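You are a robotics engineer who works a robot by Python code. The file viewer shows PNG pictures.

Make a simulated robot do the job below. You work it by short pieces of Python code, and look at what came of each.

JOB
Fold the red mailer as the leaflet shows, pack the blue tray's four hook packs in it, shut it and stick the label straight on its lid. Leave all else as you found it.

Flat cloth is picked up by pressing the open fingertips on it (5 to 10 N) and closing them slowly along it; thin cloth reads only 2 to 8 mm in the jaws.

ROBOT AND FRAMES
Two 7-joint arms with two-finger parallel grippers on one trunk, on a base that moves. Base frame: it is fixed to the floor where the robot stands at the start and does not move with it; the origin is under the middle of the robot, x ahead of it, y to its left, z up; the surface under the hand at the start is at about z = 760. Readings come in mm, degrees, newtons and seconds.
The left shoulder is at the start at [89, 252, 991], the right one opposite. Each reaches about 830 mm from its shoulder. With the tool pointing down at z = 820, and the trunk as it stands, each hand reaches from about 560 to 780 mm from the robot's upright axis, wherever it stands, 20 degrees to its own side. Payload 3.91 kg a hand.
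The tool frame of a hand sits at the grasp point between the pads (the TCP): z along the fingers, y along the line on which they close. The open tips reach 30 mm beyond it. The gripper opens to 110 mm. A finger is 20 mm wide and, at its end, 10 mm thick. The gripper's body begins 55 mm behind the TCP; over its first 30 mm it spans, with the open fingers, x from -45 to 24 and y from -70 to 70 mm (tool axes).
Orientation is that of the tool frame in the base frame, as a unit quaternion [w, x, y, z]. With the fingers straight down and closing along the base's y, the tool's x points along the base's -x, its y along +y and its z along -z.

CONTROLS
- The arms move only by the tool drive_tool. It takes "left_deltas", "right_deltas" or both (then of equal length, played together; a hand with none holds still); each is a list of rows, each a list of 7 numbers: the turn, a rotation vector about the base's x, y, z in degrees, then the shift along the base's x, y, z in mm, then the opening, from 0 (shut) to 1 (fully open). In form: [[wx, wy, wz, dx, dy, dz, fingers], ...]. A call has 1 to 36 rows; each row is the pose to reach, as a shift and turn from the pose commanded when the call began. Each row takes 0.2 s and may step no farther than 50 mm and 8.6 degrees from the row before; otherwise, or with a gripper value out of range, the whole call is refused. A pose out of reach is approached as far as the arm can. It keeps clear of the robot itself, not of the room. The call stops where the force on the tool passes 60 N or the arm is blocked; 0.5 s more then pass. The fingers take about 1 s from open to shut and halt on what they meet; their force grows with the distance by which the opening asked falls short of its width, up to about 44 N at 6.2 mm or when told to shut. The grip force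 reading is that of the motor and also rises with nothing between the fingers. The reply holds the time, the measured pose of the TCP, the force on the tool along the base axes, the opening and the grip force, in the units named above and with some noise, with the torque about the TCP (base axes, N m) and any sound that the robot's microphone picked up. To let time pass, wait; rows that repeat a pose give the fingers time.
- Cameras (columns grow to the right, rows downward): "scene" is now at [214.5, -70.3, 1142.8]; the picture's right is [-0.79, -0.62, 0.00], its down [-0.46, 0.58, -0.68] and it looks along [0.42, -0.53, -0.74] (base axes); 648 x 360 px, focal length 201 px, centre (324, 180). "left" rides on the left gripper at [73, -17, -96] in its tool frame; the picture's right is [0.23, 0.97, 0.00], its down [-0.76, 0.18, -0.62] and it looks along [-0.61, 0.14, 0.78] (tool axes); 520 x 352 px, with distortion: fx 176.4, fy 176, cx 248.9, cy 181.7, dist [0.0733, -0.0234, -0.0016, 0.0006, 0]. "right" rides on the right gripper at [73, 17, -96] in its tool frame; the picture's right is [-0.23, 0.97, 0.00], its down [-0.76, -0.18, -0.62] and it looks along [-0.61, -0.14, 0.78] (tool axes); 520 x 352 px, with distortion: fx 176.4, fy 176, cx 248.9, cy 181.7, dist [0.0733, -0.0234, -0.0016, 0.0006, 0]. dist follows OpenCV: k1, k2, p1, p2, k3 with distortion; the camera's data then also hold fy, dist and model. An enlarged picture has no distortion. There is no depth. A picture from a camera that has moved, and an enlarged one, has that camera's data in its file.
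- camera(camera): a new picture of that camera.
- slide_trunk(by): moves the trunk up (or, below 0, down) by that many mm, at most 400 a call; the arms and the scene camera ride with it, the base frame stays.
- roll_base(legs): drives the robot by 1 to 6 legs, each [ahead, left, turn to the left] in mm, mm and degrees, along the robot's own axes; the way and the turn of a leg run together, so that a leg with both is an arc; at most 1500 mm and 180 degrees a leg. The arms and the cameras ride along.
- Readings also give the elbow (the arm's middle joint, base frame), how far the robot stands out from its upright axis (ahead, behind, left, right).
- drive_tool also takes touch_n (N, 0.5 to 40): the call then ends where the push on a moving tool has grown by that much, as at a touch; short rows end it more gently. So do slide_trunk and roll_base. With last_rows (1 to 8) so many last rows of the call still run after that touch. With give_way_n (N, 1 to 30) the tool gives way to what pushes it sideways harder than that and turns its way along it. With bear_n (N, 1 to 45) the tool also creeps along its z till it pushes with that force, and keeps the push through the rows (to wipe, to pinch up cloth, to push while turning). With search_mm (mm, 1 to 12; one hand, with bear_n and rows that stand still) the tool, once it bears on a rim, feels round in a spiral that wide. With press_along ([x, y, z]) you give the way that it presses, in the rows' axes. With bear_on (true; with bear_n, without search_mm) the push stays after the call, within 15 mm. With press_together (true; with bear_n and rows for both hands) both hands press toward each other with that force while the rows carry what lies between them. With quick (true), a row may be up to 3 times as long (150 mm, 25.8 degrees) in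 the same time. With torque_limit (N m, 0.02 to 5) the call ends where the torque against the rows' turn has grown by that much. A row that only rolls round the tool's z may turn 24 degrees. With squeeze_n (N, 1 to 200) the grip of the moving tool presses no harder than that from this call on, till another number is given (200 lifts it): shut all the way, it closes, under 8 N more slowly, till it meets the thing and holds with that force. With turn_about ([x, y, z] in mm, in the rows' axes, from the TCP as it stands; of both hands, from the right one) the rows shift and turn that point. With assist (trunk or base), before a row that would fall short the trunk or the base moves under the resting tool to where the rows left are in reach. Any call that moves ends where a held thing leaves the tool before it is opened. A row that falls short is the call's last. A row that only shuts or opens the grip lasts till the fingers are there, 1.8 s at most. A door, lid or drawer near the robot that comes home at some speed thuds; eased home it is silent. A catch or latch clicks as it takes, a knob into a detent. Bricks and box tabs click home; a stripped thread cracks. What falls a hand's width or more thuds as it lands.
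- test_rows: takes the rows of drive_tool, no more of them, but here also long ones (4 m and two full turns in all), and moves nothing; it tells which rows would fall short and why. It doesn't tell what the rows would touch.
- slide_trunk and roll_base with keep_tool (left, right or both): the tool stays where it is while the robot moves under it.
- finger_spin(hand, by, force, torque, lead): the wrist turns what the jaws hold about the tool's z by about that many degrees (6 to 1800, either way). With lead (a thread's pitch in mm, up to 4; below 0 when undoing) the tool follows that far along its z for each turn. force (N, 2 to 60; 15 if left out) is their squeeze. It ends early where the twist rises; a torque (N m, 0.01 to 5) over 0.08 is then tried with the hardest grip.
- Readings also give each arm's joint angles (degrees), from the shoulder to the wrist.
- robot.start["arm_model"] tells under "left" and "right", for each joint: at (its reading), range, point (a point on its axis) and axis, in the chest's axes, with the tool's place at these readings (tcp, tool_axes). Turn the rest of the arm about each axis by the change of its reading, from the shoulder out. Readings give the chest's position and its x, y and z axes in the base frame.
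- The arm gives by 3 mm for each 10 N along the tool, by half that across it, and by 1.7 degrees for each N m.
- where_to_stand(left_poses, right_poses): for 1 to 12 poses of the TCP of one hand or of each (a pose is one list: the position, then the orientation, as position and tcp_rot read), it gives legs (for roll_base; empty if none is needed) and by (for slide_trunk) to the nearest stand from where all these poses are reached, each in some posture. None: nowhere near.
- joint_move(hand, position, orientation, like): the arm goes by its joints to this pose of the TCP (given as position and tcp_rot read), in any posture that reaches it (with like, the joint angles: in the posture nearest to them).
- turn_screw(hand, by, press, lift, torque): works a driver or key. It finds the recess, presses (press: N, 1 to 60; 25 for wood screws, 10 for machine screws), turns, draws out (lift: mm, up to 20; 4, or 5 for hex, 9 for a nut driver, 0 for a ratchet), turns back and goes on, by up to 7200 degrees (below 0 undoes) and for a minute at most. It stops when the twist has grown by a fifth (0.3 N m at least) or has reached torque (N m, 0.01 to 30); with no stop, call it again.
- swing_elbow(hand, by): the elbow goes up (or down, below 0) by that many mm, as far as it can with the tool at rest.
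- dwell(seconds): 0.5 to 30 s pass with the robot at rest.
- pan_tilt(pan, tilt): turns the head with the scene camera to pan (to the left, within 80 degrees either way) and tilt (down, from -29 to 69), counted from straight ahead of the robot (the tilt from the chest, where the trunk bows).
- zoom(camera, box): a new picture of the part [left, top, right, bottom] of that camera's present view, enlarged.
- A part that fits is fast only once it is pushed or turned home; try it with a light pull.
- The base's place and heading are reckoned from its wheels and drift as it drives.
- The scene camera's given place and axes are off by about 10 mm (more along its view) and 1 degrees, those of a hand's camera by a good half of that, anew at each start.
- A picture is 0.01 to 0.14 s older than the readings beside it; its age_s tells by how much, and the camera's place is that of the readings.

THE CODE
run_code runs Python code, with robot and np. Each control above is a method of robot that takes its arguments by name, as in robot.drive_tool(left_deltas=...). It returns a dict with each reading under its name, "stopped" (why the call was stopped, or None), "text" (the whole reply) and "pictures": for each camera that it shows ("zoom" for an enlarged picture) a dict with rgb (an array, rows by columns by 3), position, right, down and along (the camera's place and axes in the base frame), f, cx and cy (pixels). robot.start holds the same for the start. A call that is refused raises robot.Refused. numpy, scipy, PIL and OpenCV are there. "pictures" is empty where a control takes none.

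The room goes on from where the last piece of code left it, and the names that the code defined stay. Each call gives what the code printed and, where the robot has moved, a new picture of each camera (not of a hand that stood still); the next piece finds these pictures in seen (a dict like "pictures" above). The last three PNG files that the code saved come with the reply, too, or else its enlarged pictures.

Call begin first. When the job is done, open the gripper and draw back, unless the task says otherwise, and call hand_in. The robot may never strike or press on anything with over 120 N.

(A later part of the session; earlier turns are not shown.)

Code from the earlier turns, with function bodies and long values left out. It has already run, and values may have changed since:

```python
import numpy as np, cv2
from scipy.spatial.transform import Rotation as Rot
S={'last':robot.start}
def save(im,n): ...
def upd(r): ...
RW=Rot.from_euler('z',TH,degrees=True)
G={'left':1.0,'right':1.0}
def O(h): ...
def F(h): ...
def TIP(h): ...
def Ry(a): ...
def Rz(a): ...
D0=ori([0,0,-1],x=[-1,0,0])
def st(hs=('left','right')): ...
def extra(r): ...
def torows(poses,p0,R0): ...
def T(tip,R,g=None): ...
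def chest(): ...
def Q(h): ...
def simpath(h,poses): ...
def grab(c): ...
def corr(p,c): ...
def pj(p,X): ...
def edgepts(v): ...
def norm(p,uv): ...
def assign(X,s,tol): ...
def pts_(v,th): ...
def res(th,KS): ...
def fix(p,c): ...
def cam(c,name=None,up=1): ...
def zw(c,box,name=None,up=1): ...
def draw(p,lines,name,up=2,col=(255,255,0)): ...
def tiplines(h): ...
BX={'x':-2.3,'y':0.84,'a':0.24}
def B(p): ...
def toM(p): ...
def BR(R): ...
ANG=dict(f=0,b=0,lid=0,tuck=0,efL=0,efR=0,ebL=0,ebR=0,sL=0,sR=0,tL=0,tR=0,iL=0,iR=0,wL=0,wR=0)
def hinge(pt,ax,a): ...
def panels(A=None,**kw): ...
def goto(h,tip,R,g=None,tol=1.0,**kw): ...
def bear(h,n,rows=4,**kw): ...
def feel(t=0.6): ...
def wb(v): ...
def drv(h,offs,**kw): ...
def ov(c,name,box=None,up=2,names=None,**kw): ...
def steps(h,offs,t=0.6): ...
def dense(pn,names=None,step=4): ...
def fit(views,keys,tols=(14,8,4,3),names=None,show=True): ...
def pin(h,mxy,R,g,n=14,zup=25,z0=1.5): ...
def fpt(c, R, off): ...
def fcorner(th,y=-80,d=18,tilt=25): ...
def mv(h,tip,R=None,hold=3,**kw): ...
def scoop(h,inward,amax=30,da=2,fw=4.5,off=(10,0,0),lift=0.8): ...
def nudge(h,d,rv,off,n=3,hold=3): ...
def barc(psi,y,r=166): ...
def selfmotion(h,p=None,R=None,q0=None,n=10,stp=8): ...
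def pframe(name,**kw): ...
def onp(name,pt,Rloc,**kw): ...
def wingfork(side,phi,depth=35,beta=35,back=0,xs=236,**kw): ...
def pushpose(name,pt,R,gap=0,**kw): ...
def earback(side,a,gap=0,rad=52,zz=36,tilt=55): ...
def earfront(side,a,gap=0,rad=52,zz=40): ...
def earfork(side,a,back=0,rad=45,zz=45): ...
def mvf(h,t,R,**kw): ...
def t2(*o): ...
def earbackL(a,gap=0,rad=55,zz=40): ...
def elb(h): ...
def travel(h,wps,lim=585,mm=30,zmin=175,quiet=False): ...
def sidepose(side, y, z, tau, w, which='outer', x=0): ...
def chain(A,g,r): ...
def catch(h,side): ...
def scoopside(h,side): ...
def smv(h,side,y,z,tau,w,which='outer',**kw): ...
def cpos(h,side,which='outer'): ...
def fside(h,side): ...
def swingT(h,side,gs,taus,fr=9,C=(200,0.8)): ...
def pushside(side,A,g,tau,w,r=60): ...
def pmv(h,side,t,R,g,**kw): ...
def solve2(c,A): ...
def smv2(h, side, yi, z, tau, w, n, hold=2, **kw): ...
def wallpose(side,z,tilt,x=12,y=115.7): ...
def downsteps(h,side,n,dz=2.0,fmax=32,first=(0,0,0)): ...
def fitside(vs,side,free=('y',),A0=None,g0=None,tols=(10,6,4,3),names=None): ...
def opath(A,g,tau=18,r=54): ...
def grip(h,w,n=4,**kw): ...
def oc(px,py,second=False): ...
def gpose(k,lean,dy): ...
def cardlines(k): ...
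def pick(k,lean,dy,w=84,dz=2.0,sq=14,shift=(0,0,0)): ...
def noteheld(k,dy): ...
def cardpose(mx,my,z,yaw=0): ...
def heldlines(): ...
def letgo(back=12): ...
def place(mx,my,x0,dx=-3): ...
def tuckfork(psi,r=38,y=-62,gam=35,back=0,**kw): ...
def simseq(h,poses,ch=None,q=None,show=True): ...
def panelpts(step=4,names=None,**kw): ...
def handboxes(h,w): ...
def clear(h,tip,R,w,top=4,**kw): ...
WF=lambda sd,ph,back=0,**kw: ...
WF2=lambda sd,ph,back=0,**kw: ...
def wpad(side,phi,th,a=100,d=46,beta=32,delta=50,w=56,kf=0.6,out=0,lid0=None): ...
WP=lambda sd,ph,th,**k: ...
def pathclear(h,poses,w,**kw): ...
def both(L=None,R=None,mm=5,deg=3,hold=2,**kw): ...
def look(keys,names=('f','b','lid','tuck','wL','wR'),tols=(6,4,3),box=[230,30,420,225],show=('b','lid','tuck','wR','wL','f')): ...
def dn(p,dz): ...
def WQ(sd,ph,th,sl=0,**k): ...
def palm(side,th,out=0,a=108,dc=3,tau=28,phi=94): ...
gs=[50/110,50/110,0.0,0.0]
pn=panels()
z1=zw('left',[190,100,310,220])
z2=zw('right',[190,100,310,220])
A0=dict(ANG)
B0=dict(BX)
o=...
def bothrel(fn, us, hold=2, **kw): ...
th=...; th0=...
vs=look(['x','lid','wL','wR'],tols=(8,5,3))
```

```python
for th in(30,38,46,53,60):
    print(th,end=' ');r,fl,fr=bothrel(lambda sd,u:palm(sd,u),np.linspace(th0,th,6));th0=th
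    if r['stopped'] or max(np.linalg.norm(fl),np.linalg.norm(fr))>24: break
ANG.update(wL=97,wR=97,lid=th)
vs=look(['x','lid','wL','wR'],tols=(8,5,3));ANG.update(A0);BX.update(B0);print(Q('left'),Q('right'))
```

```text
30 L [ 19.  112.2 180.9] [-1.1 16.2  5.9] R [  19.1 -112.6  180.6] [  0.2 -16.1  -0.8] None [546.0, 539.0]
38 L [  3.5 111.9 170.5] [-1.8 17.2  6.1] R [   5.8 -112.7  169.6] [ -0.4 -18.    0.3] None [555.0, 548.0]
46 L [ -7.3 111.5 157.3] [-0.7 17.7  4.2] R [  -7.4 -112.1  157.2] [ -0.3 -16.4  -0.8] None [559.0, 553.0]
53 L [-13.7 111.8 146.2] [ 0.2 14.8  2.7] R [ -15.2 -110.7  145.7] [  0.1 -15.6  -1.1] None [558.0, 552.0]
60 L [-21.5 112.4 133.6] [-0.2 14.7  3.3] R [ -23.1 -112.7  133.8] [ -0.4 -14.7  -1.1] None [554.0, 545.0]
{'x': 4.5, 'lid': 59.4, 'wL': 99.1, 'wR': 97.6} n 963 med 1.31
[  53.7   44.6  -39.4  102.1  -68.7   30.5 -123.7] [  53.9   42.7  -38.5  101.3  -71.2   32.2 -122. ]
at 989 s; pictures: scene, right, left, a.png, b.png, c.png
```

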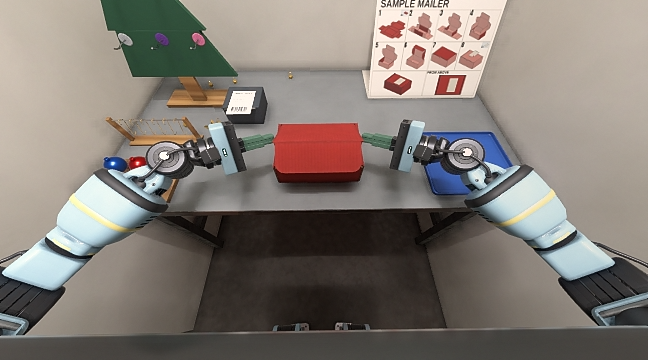

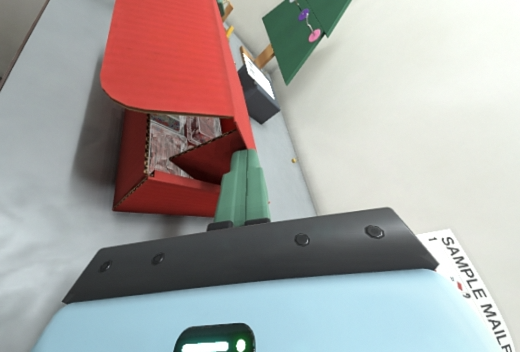

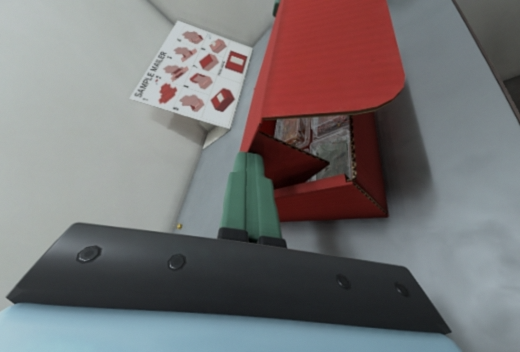

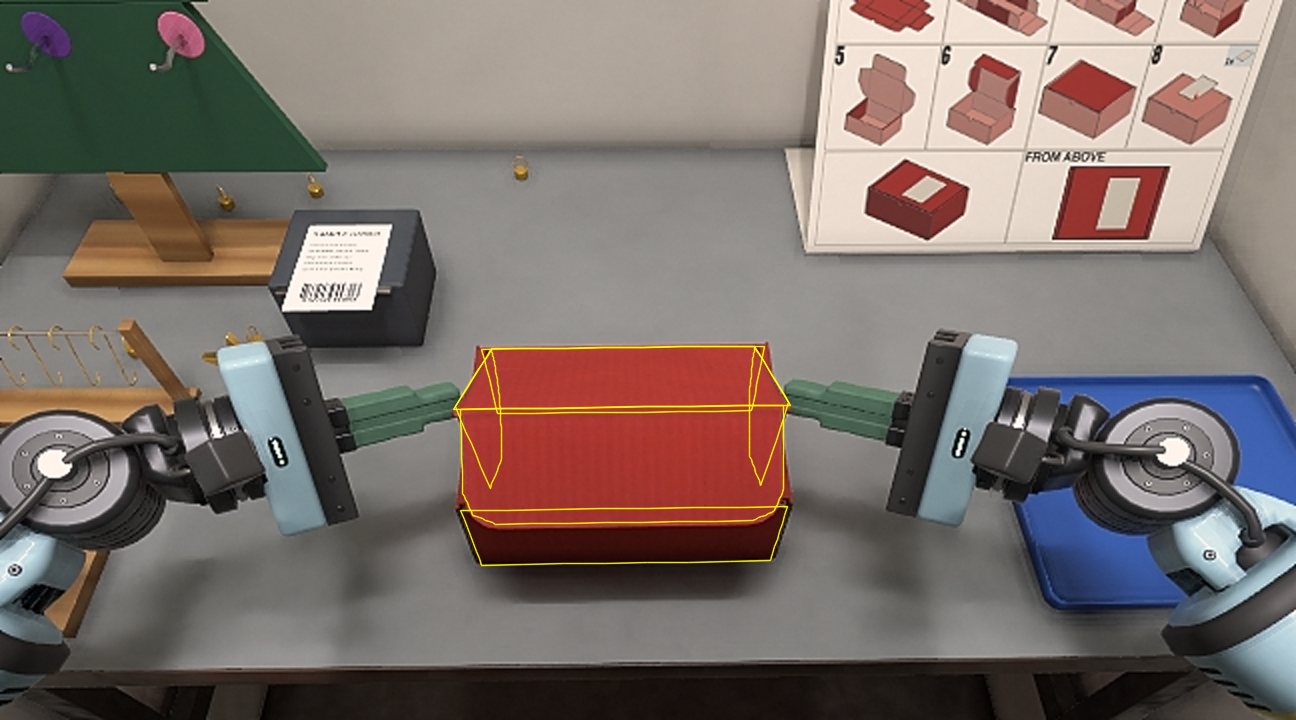

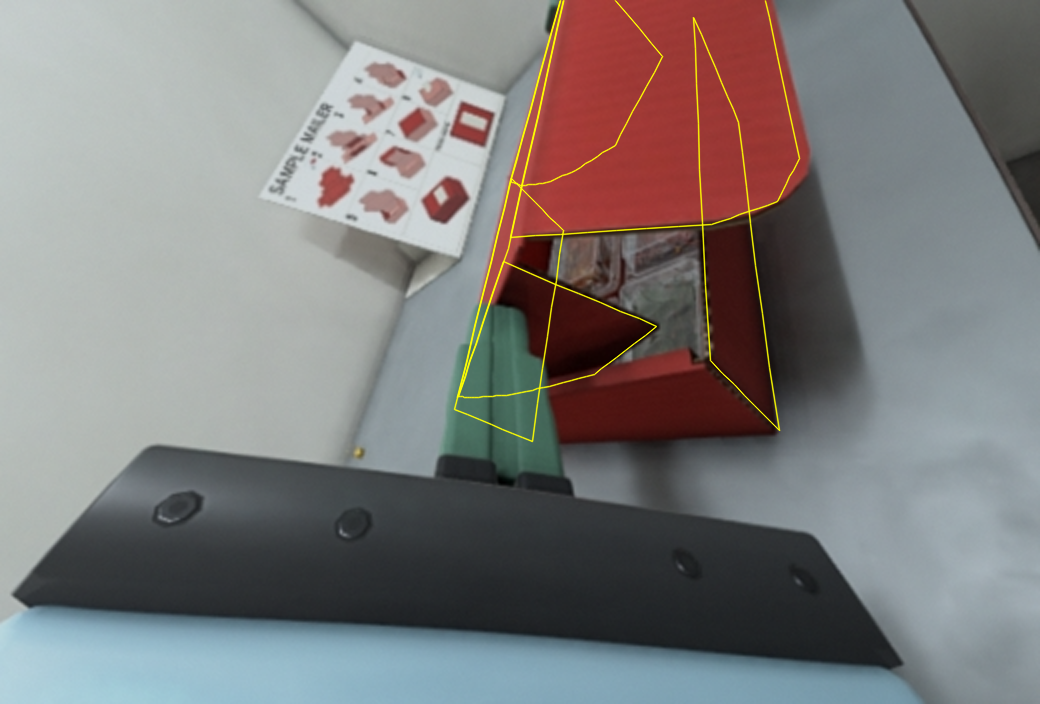

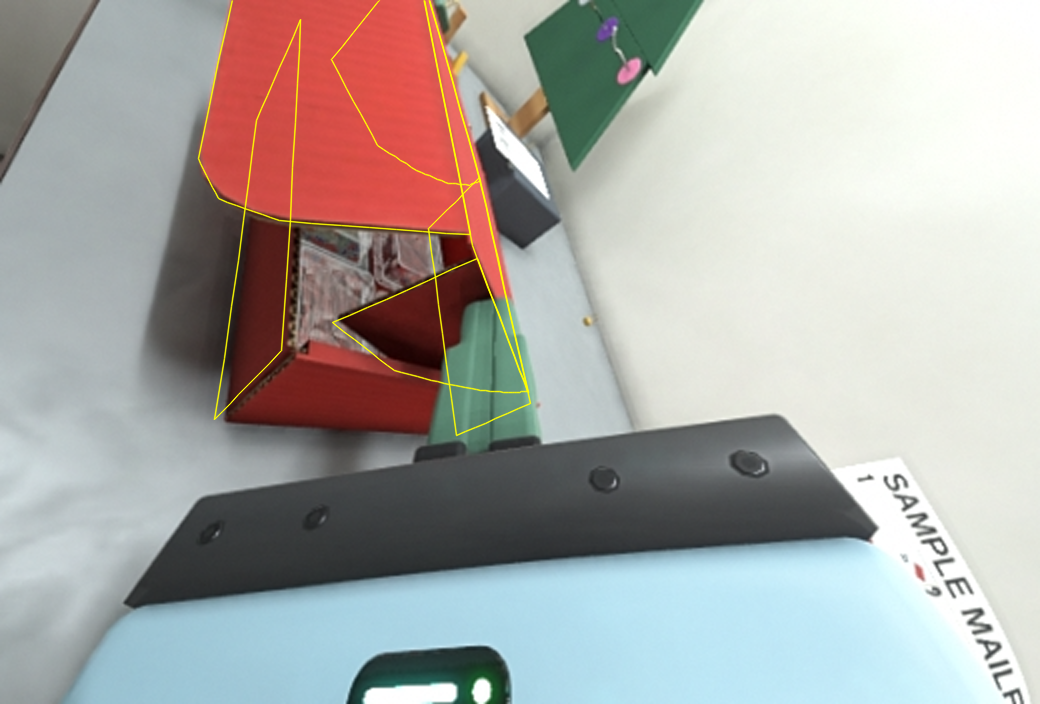

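```python
for th in(49,38):
    print(th,end=' ');r,fl,fr=bothrel(lambda sd,u:palm(sd,u),np.linspace(th0,th,7));th0=th
r,fl,fr=bothrel(lambda sd,u:palm(sd,th0,out=u),[0,2,4,6,8,10,13,17,23,30],hold=2)
ANG.update(wL=87,wR=87,lid=34)
vs=look(['x','y','a','lid','tuck'],tols=(10,6,4,3))
```

```text
49 L [ -8.6 112.1 152.9] [-0.2 15.2  2.2] R [ -10.5 -112.4  150.2] [  0.4 -15.7  -0.1] None [561.0, 552.0]
38 L [  5.1 113.4 167.8] [-1.  16.8  2. ] R [   6.  -112.1  167.4] [  0.1 -17.4  -0.6] None [557.0, 548.0]
L [  4.  134.2 168. ] [-0.3  0.2  0.1] R [   3.  -134.9  168.5] [-0.6 -0.   0.1] None [564.0, 558.0]
{'x': 6.0, 'y': 7.2, 'a': 0.8, 'lid': 35.1, 'tuck': 53.8} n 972 med 0.9
at 995 s; pictures: scene, right, left, a.png, b.png, c.png
```

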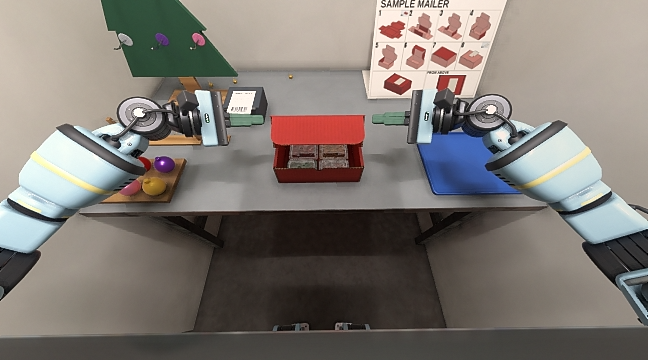

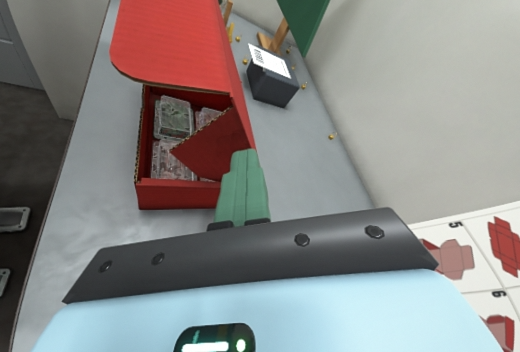

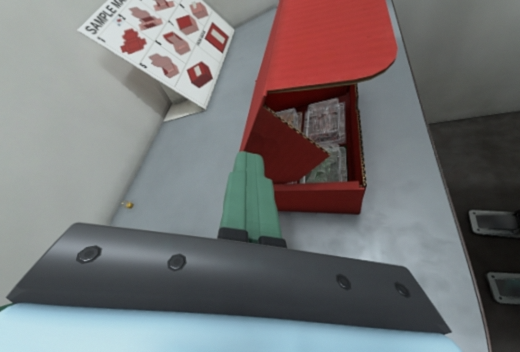

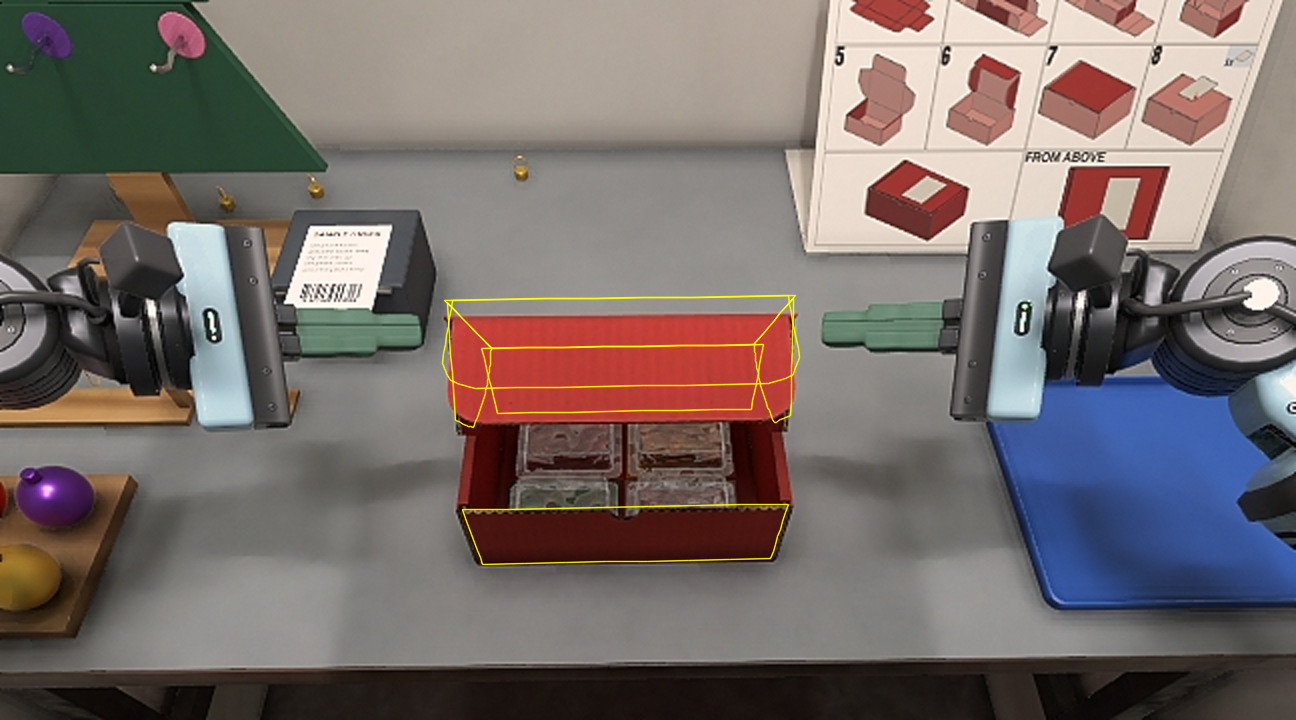

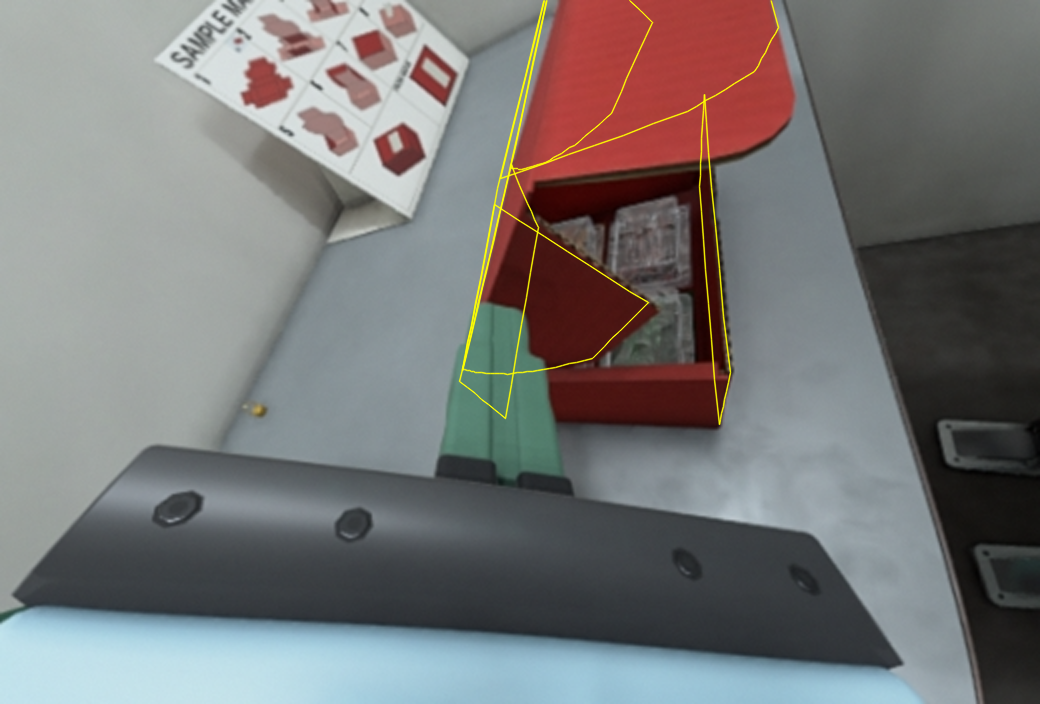

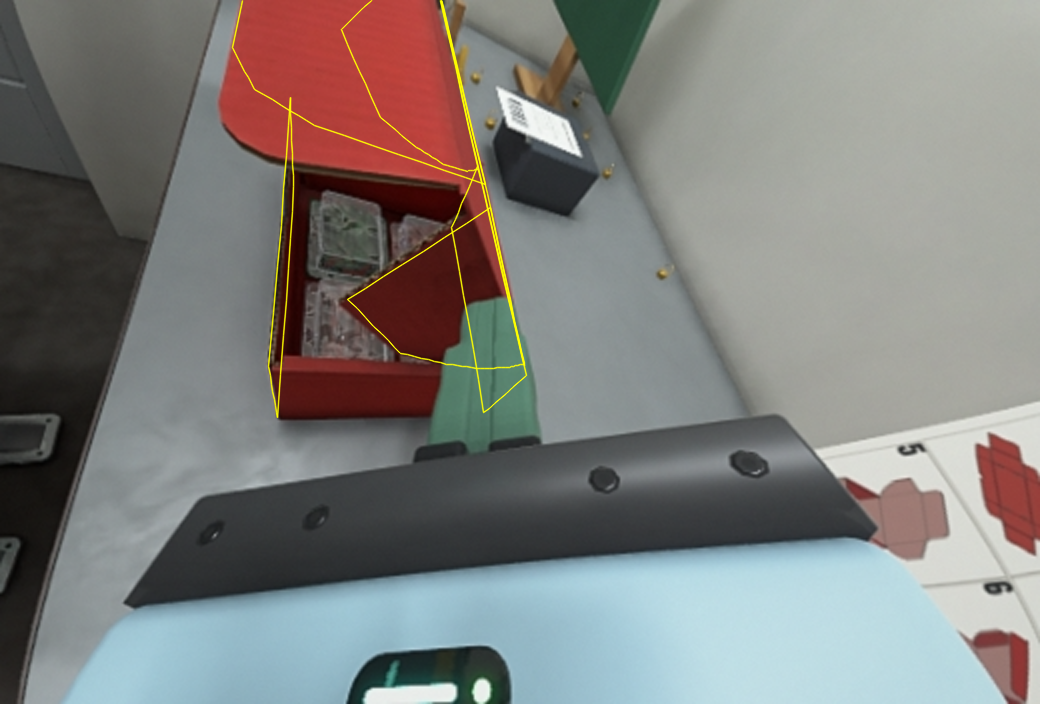

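```python
BX.update(x=5,y=7,a=0.7);ANG.update(lid=39,tuck=64,wL=88,wR=88)
vs=[zw('scene',[230,30,420,225]),cam('left'),cam('right')]
fit(vs,['x','y','a','lid','tuck'],names=['f','lid','tuck','wL','wR'],tols=(5,4,3))
lw=[(TIP('left')+[0,25,30],O('left')),(np.array([-30,200,215]),Rz(120)*D0),(np.array([-20,200,200]),Rz(180)*D0)]
rw=[(TIP('right')+[0,-25,30],O('right')),(np.array([-110,-170,215]),Ry(-15)*Rz(-90)*D0)]
print(min(pathclear('left',lw,60)),min(pathclear('right',rw,60)));simseq('left',list(enumerate(lw)));simseq('right',list(enumerate(rw)))
```

```text
{'x': 6.2, 'y': 7.5, 'a': 0.8, 'lid': 39.0, 'tuck': 60.8} n 1294 med 0.64
(29.7, 'f+', 'wL') (30.9, 'f-', 'wR')
  0 q [ 71.  51. -44.  97. -65.  46. -95.] m 47 e 0 out 573 elb [-341.  501.  229.] wr [-69. 360. 269.]
  1 q [112.  36. -73.  91. -94. 104.  -5.] m 11 e 0 out 587 elb [-227.  426.  360.] wr [-30. 200. 435.]
  2 q [110.  34. -72.  89. -96. 104.  53.] m 11 e 0 out 497 elb [-224.  420.  350.] wr [-20. 200. 420.]
  0 q [ 71.  49. -43.  96. -66.  47. -95.] m 48 e 0 out 559 elb [-336. -487.  225.] wr [ -64. -348.  270.]
  1 q [ 107.   43.  -69.  123. -103.  103.  -15.] m 12 e 0 out 585 elb [-253. -454.  342.] wr [-167. -170.  427.]
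at 995 s; pictures: 1178_zoom.png
```

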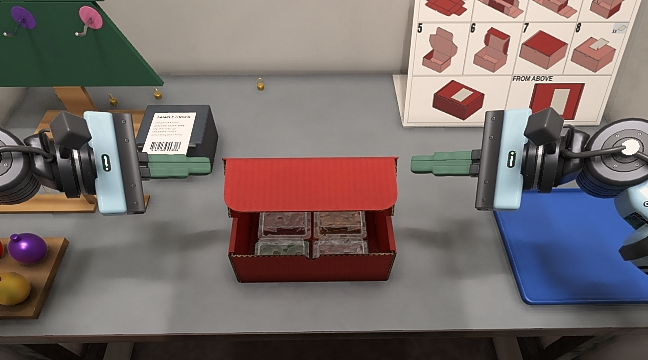

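```python
ANG.update(tuck=63)
def tpush(th,psi,r=52,y=-15,lam=25,w=70,out=0):
    R=BR(Ry(-lam)*Rz(-90)*D0);c,Rp=onp('tuck',[312+r,y,-1.15-out],Rot.identity(),lid=th,tuck=psi);n=Rp.apply([0,0,1])
    fw=R.apply([0,1,0]);fw=fw if fw[0]<0 else -fw   # toward the near finger
    e=max((fw*(w/2+1),fw*(w/2+9)),key=lambda v:v@n)
    k=np.clip(0.5+4*(fw@n),0,1);e=fw*(w/2+1+8*k)
    return c-e,R,w/110
def backstop(gap=0,z=58,y=25,lean=0): return B([80.3+10.5+gap,y,z]),BR(Ry(lean)*Rz(180)*D0),100/110
path=[(39,63),(43,72),(48,82),(53,93),(57,102),(60,105),(63,105),(66,104),(69,102)]
c0,A0_=chest()
for fw_ in(40,80):
    ch=(c0+[fw_,0,0],A0_);print('ahead',fw_)
    simseq('right',list(enumerate(rw))+[(p_,tpush(*p_)[:2]) for p_ in path[::2]],ch=ch)
    simseq('left',list(enumerate(lw))+[('a',(B([110,190,170]),backstop()[1])),('b',backstop(20,130)[:2]),('c',backstop()[:2])],ch=ch)
for p_ in path: print(p_,clear('right',*tpush(*p_)[:2],70,top=3,lid=p_[0],tuck=p_[1]))
print(clear('left',*backstop()[:2],100,top=5),clear('left',*backstop(20,130)[:2],100,top=2))
```

```text
ahead 40
  0 q [ 66.  55. -42. 106. -66.  43. -92.] m 38 e 0 out 581 elb [-324. -509.  231.] wr [ -64. -348.  270.]
  1 q [ 105.   44.  -66.  131. -102.  106.   -9.] m 9 e 0 out 601 elb [-218. -460.  335.] wr [-167. -170.  427.]
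  (39, 63) q [ 109.   15.  -76.  107. -120.  102.   -7.] m 9 e 0 out 513 elb [-148. -308.  337.] wr [-117.   -9.  406.]
  (48, 82) q [ 105.   16.  -80.  110. -124.  100.   -4.] m 14 e 0 out 385 elb [-152. -313.  313.] wr [-131.   -9.  364.]
  (57, 102) q [ 102.   17.  -82.  108. -128.   96.   -4.] m 17 e 0 out 387 elb [-156. -315.  296.] wr [-125.   -9.  329.]
  (63, 105) q [ 100.   17.  -84.  107. -130.   95.   -4.] m 20 e 0 out 387 elb [-159. -315.  287.] wr [-125.   -9.  312.]
  (69, 102) q [  99.   17.  -85.  108. -131.   94.   -3.] m 21 e 0 out 388 elb [-161. -316.  279.] wr [-129.   -9.  297.]
  0 q [ 66.  57. -43. 107. -65.  41. -92.] m 37 e 0 out 594 elb [-330.  522.  236.] wr [-69. 360. 269.]
  1 q [109.  39. -69. 102. -93. 106.   1.] m 9 e 0 out 605 elb [-199.  444.  349.] wr [-30. 200. 435.]
  2 q [107.  38. -69. 100. -95. 106.  59.] m 9 e 0 out 515 elb [-197.  439.  339.] wr [-20. 200. 420.]
  a q [ 110.   21.  -73.   57. -103.   99.   35.] m 10 e 0 out 501 elb [-154.  348.  349.] wr [114. 199. 390.]
  b q [ 110.   -5.  -76.   33. -106.   92.   38.] m 17 e 0 out 404 elb [-147.  195.  346.] wr [117.  34. 350.]
  c q [ 103.   -2.  -78.   41. -108.   87.   43.] m 19 e 0 out 289 elb [-150.  217.  302.] wr [ 97.  34. 278.]
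ahead 80
  0 q [ 62.  61. -41. 114. -66.  38. -90.] m 30 e 0 out 601 elb [-312. -529.  242.] wr [ -64. -348.  270.]
  1 q [ 103.   44.  -63.  139. -100.  109.   -2.] m 5 e 0 out 616 elb [-181. -462.  327.] wr [-167. -170.  427.]
  (39, 63) q [ 107.   15.  -75.  114. -119.  106.   -0.] m 6 e 0 out 514 elb [-108. -308.  329.] wr [-117.   -9.  406.]
  (48, 82) q [ 103.   16.  -79.  117. -124.  104.    2.] m 10 e 0 out 384 elb [-114. -312.  305.] wr [-131.   -9.  364.]
  (57, 102) q [ 100.   17.  -83.  115. -128.  101.    1.] m 13 e 0 out 387 elb [-119. -315.  288.] wr [-125.   -9.  329.]
  (63, 105) q [  99.   17.  -84.  115. -130.   99.    2.] m 16 e 0 out 388 elb [-121. -316.  280.] wr [-125.   -9.  312.]
  (69, 102) q [  98.   17.  -86.  115. -132.   98.    2.] m 17 e 0 out 389 elb [-124. -317.  271.] wr [-129.   -9.  297.]
  0 q [ 61.  62. -42. 115. -65.  37. -91.] m 29 e 0 out 614 elb [-318.  542.  248.] wr [-69. 360. 269.]
  1 q [106.  42. -66. 111. -92. 108.   7.] m 7 e 0 out 622 elb [-170.  458.  339.] wr [-30. 200. 435.]
  2 q [104.  41. -66. 109. -94. 107.  65.] m 7 e 0 out 529 elb [-169.  455.  330.] wr [-20. 200. 420.]
  a q [ 107.   27.  -71.   73. -103.  102.   44.] m 8 e 0 out 518 elb [-128.  383.  335.] wr [114. 199. 390.]
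  b q [ 106.    4.  -74.   56. -107.   96.   50.] m 14 e 0 out 439 elb [-104.  249.  325.] wr [117.  34. 350.]
  c q [ 100.    6.  -77.   60. -110.   91.   53.] m 20 e 0 out 333 elb [-113.  261.  284.] wr [ 97.  34. 278.]
(39, 63) [(0.0, 'f-', 'tuck'), (27.7, 'F-', 'tuck'), (30.0, 'f+', 'lid')]
(43, 72) [(0.0, 'f-', 'tuck'), (20.7, 'f+', 'lid'), (21.6, 'f+', 'tuck')]
(48, 82) [(0.0, 'f-', 'tuck'), (12.8, 'f+', 'lid'), (19.5, 'f+', 'tuck')]
(53, 93) [(-0.1, 'f-', 'tuck'), (9.4, 'f+', 'lid'), (23.6, 'F+', 'lid')]
(57, 102) [(-0.3, 'f-', 'tuck'), (7.9, 'f+', 'lid'), (20.8, 'F-', 'tuck')]
(60, 105) [(-0.4, 'f-', 'tuck'), (6.2, 'f+', 'lid'), (18.4, 'F-', 'tuck')]
(63, 105) [(-0.4, 'f-', 'tuck'), (4.1, 'f+', 'lid'), (12.8, 'f-', 'f')]
(66, 104) [(-0.4, 'f-', 'tuck'), (1.4, 'f+', 'lid'), (5.1, 'f-', 'f')]
(69, 102) [(-1.3, 'f-', 'f'), (-0.5, 'f-', 'tuck'), (-0.4, 'f+', 'lid')]
[(1.2, 'f+', 'b'), (1.2, 'f-', 'b'), (1.4, 'f+', 'lid'), (1.4, 'f-', 'lid'), (3.9, 'F+', 'lid')] [(48.2, 'f+', 'lid'), (48.2, 'f-', 'lid')]
at 995 s; pictures: none, as the robot has not moved
```

```python
travel('left',[T(*lw[0],0.0),T(*lw[1],0.5),T(*lw[2],100/110)],lim=592)
travel('right',[T(*rw[0],0.0),T(*rw[1],70/110)],lim=592)
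r=upd(robot.roll_base(legs=[[50,0,0]]));extra(r);st()
t,R,g=backstop(22,135)
print(min(pathclear('left',[(B([110,190,170]),R),(t,R)],100)))
travel('left',[T(B([110,190,170]),R,g),T(t,R,g)])
t,R,g=tpush(39,63,out=22);print(min(pathclear('right',[(t+[-10,-60,15],R),(t,R)],70)))
travel('right',[T(t+[-10,-60,15],R,g),T(t,R,g)])
vs=look(['x','y','a','lid','tuck'],names=('f','lid','tuck','wL','wR','sL','sR'),tols=(5,4,3),box=[240,60,410,240],show=('b','lid','tuck','wR','wL','f','sL','sR'))
```

```text
t=1002.3 stopped=None
 L tcp=[-18.4 200.  231.4] tip=[-18.3 200.2 201.4] z=[ 0.    0.01 -1.  ] x=[1. 0. 0.] F=[ 0.9  0.1 -0.6] w=100.6 gf=0.0 elb=[-226.  425.  367.] out=[659.0, 291.0, 494.0, 559.0]
t=1006.3 stopped=None
 R tcp=[-115.4 -171.7  246.9] tip=[-107.6 -171.5  217.9] z=[ 0.26  0.01 -0.97] x=[-0.01  1.    0.  ] F=[ 0.5 -0.6  0.1] w=69.9 gf=0.1 elb=[-255. -457.  345.] out=[659.0, 291.0, 494.0, 532.0]
t=1007.8 stopped=None
 L tcp=[ 32.  199.5 231.6] tip=[ 32.1 199.7 201.6] z=[ 0.    0.01 -1.  ] x=[ 1. -0.  0.] F=[-0.5  0.7 -0.2] w=100.6 gf=0.1 elb=[-175.  423.  370.]
 R tcp=[ -66.3 -171.7  246.6] tip=[ -58.5 -171.5  217.6] z=[ 0.26  0.   -0.97] x=[0.   1.   0.01] F=[-0.1 -0.9 -0.4] w=69.9 gf=0.1 elb=[-203. -458.  346.] out=[659.0, 292.0, 494.0, 531.0]
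(50.0, 'f+', 'lid')
t=1010.8 stopped=None
 L tcp=[118.6  32.  162.9] tip=[118.6  31.8 132.9] z=[-0.   -0.01 -1.  ] x=[ 1.    0.02 -0.  ] F=[ 0.2 -0.5 -0.7] w=100.6 gf=0.1 elb=[-129.  212.  353.] out=[746.0, 291.0, 309.0, 531.0]
(22.0, 'f-', 'tuck')
t=1013.0 stopped=None
 R tcp=[-44.8  -4.8 254.9] tip=[-32.   -4.7 227.8] z=[ 0.43  0.   -0.9 ] x=[-0.02  1.   -0.  ] F=[ 0.3  0.2 -0.1] w=69.9 gf=0.0 elb=[-132. -311.  376.] out=[746.0, 292.0, 309.0, 371.0]
{'x': 7.9, 'y': 6.6, 'a': 0.4, 'lid': 39.2, 'tuck': 61.8} n 916 med 0.29
at 1013 s; pictures: scene, right, left, a.png, b.png, c.png
```

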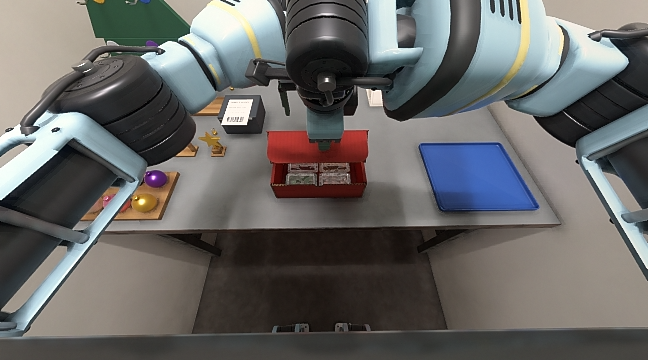

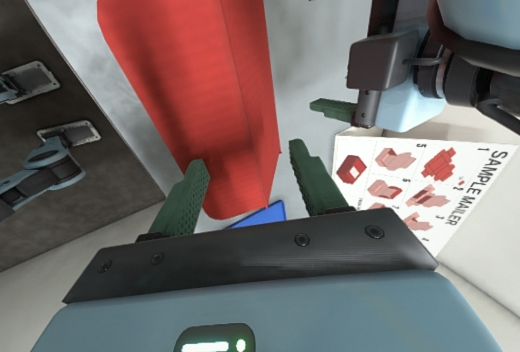

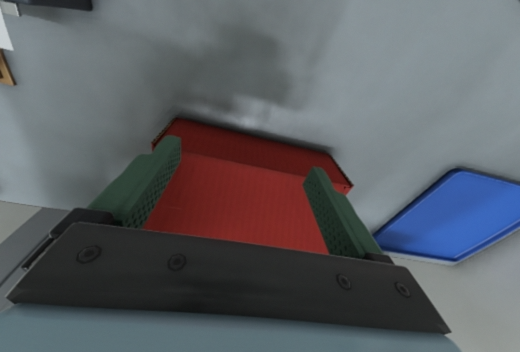

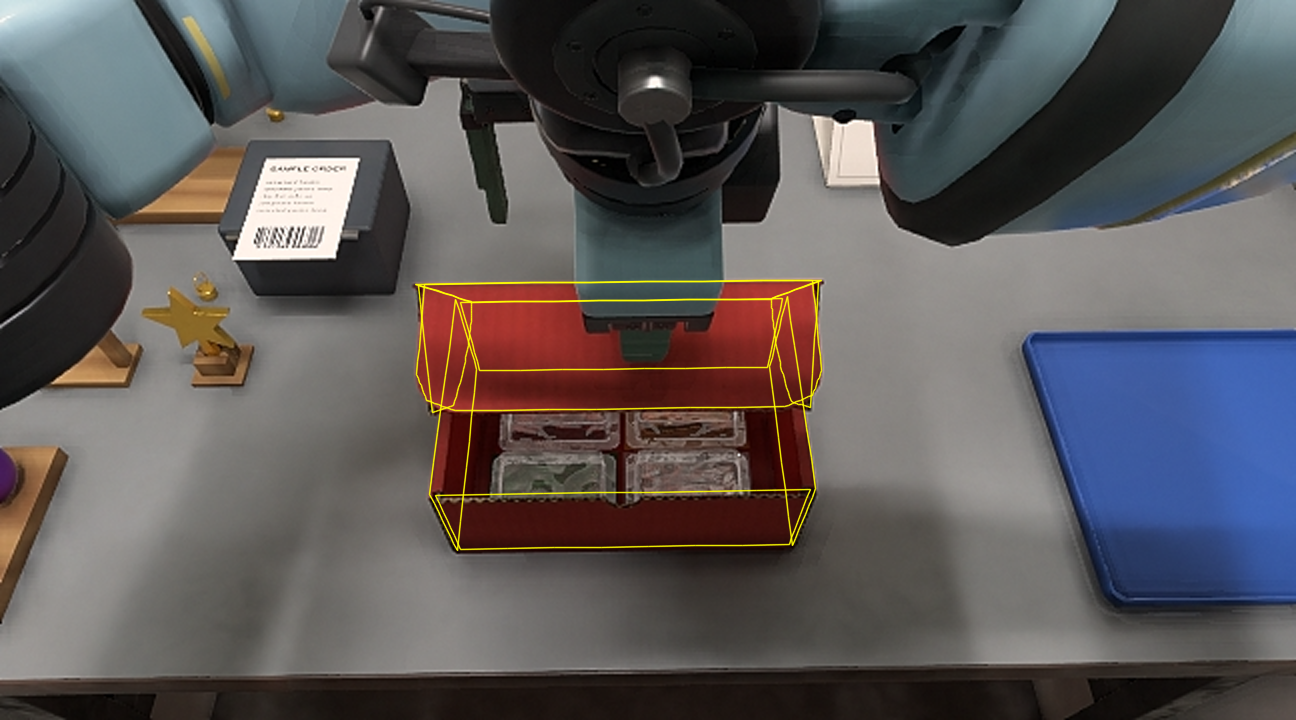

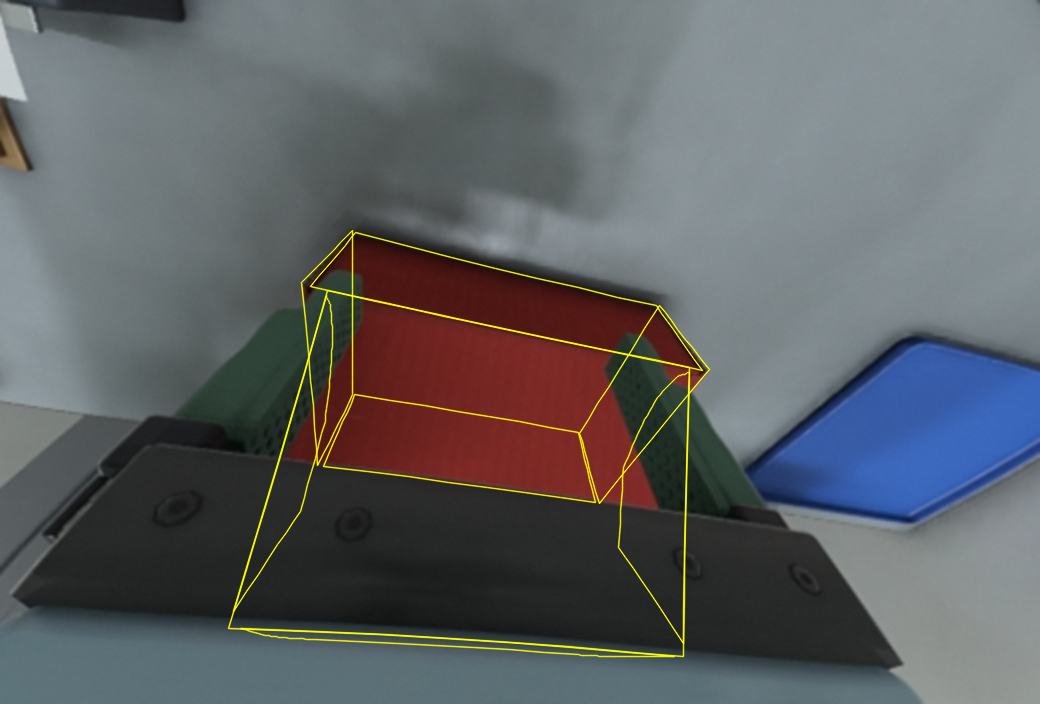

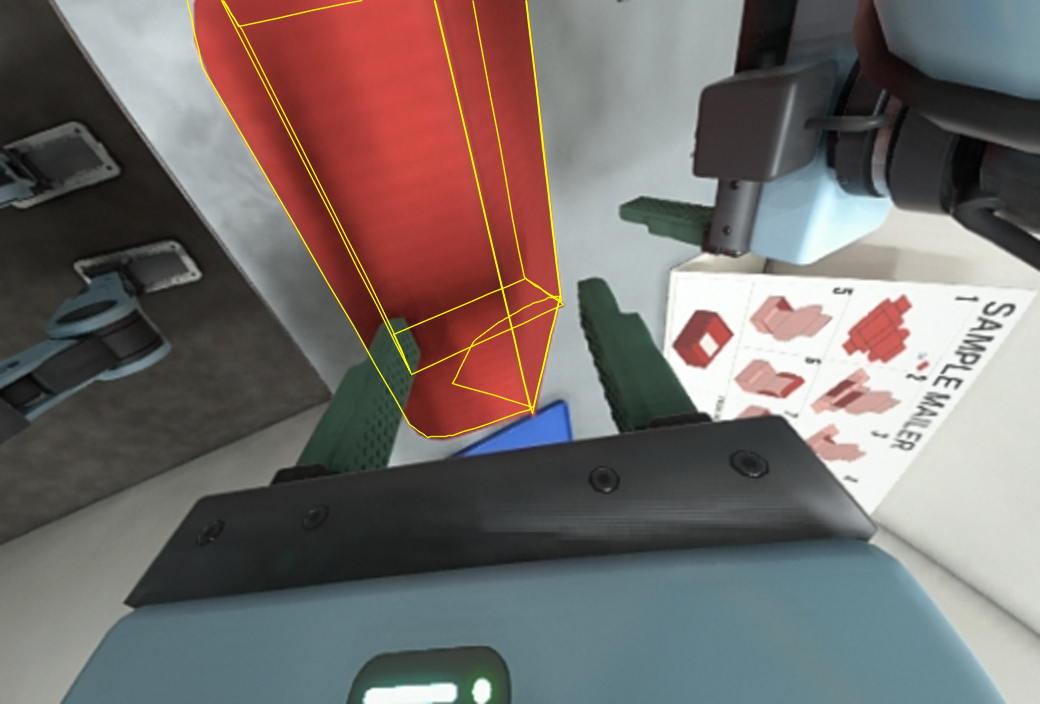

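```python
BX.update(x=7.4);A0=dict(ANG);B0=dict(BX)
t,R,g=backstop(8,62);goto('left',t,R,g,mm=12)
t,R,g=backstop(0.3,60);mv('left',t,R,mm=2)
h='right'
for th,ps,o in[(39,62,3),(41,67,0),(44,74,0),(48,83,0),(52,92,0)]:
    t,R,g=tpush(th,ps,out=o);print(th,ps,end=' ');r=mvf(h,t,R,mm=4,hold=2)
    if np.linalg.norm(F(h))>12: break
ANG.update(lid=th,tuck=ps)
vs=look(['lid','tuck'],names=('lid','tuck'),tols=(8,5,3),box=[240,60,410,240])
```

```text
t=1015.0 stopped=None
 L tcp=[107.5  32.4  92.9] tip=[107.5  32.4  62.9] z=[-0.  0. -1.] x=[ 1.    0.01 -0.  ] F=[ 0.5 -0.   0.3] w=100.6 gf=0.1 elb=[-137.  223.  312.] out=[735.0, 292.0, 308.0, 372.0]
tip [96.2 34.  59.8] F [-0.  -0.4 -0. ] other [ 0.1  0.  -0.1] None
39 62 tip [-23.9  -6.9 211.4] F [0.1 0.6 0.2] other [ 0.  -0.2  0. ] None
41 67 tip [-26.5 -10.1 196.4] F [-0.1 -0.2  0.8] other [-0.2 -0.6 -0.1] None
44 74 tip [-34.6  -9.5 184. ] F [-0.3 -0.3  0.8] other [-0.1 -0.   0.1] None
48 83 tip [-36.3  -9.2 161.3] F [-1.9 -0.2  1.7] other [ 1.3  0.4 -0.2] None
52 92 tip [-36.2  -7.5 148.6] F [-2.9 -0.3  2.4] other [2.1 0.1 0.1] None
{'lid': 54.5, 'tuck': 90.1} n 522 med 0.5
at 1024 s; pictures: scene, right, left, a.png, b.png, c.png
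```

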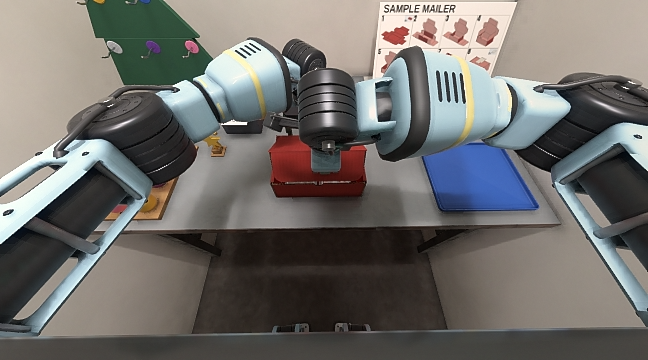

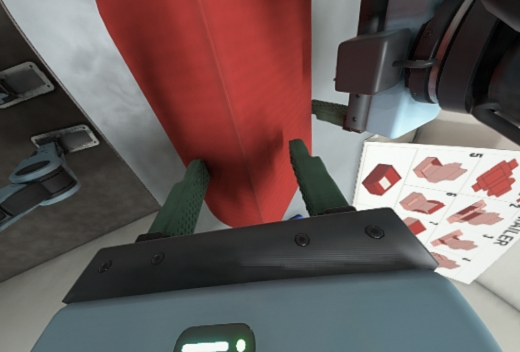

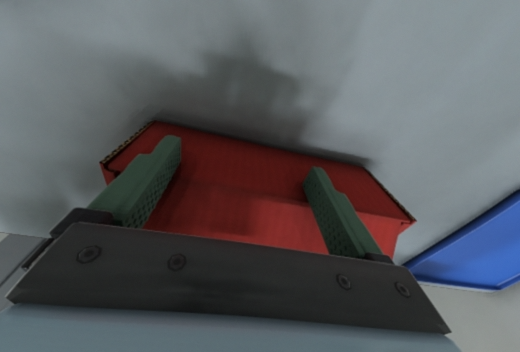

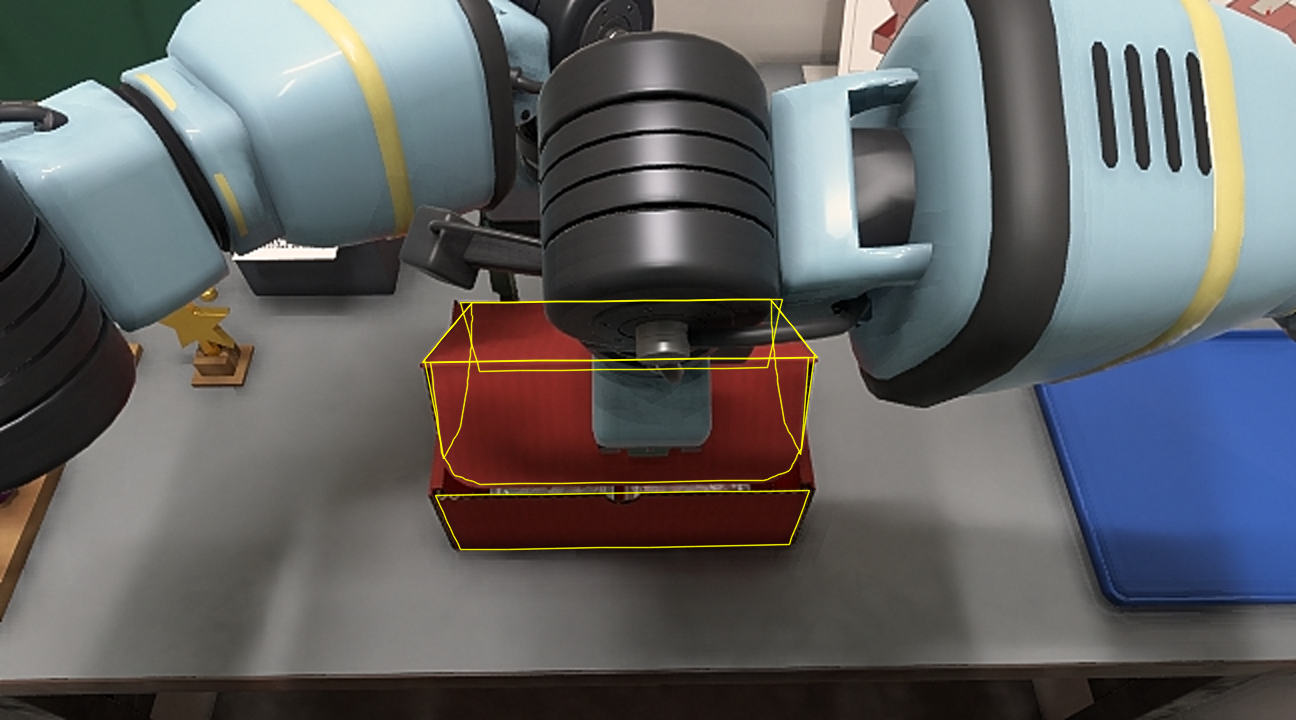

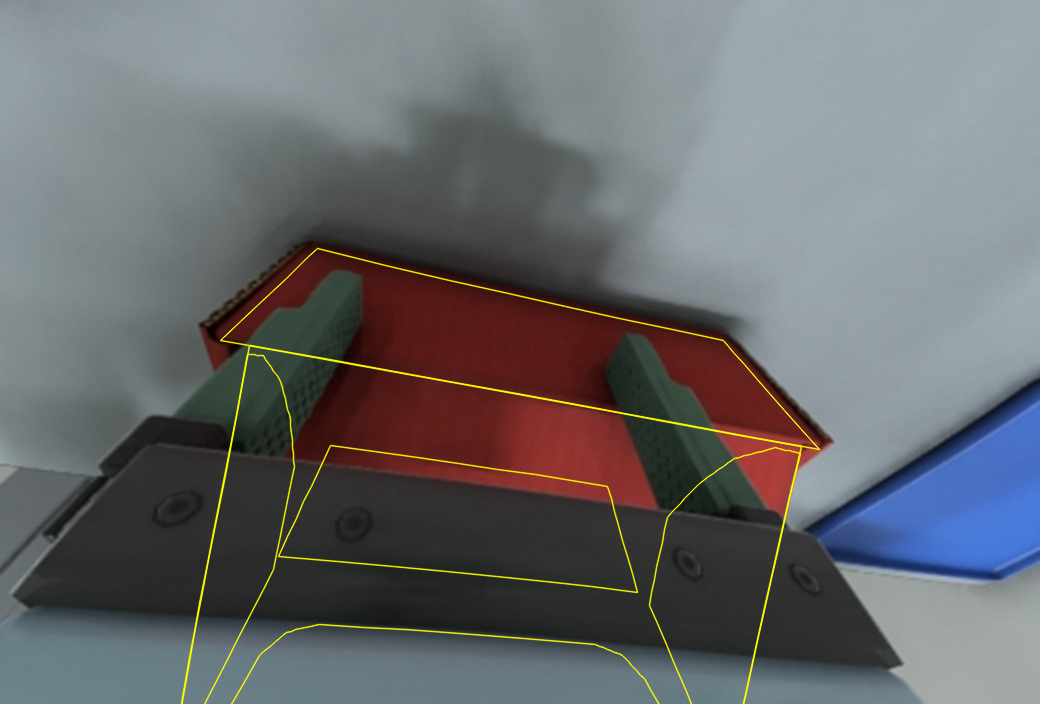

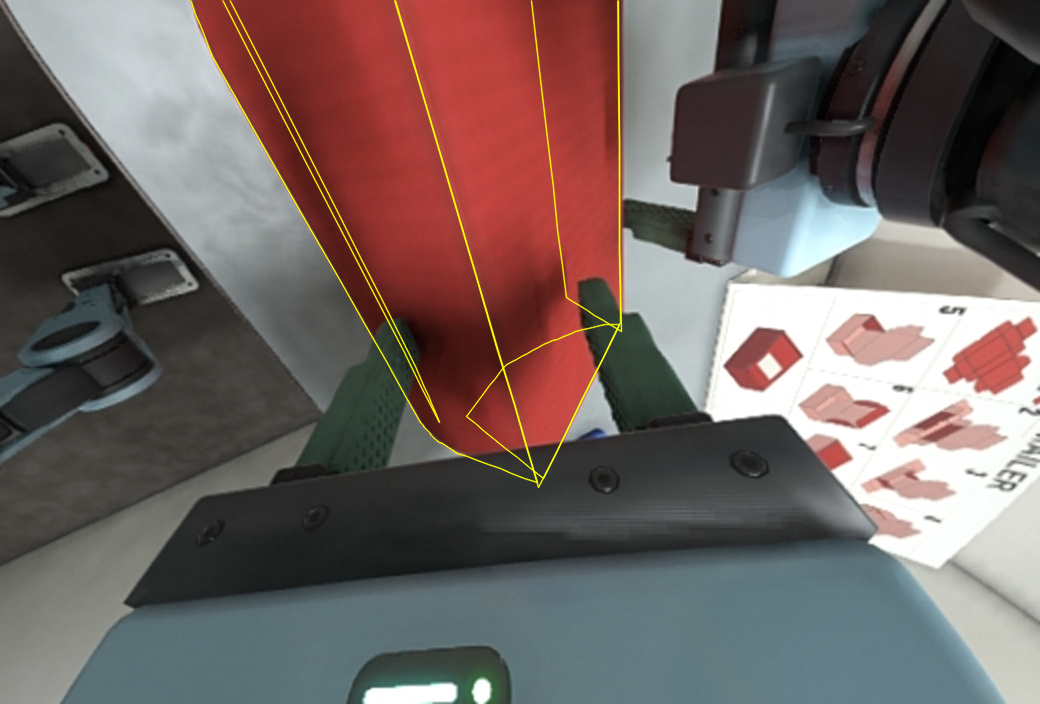

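```python
def tstate():
    o,Rp=pframe('tuck');R=O(h);fw=R.apply([0,1,0]);fw=fw if fw[0]<0 else -fw
    c=TIP(h)+fw*(S['last'][h+'_width']/2+1);l=Rp.inv().apply(c-o)
    tp=toM(onp('tuck',[385,0,-1.15],Rot.identity())[0]);print('contact r %.1f off %.1f  flap tip outer face x %.1f z %.1f'%(l[0]-312,l[2]+1.15,tp[0],tp[2]));return l[0]-312,l[2]+1.15
rr,off=tstate()
for th,ps in[(56,96),(58,101),(60,104)]:
    t,R,g=tpush(th,ps,r=rr,out=-off);print(th,ps,end=' ');r=mvf(h,t,R,mm=3,hold=2)
    if np.linalg.norm(F(h))>12: break
ANG.update(lid=th,tuck=ps)
vs=look(['lid','tuck'],names=('lid','tuck'),tols=(6,4,3),box=[260,140,380,210]);tstate()
```

```text
contact r 44.9 off -2.3  flap tip outer face x -90.5 z 109.0
56 96 tip [-33.   -9.5 142.4] F [-2.9  1.1  1.7] other [ 2.8 -0.   0.1] None
58 101 tip [-31.6  -7.3 136.2] F [-3.5 -1.2  2.2] other [ 3.  -0.1  0.1] None
60 104 tip [-30.5  -9.6 127. ] F [-3.   0.3  1.5] other [2.9 0.2 0.2] None
{'lid': 60.3, 'tuck': 102.0} n 606 med 1.17
contact r 45.5 off -0.0  flap tip outer face x -78.9 z 85.6
at 1027 s; pictures: scene, right, a.png, b.png, c.png
```

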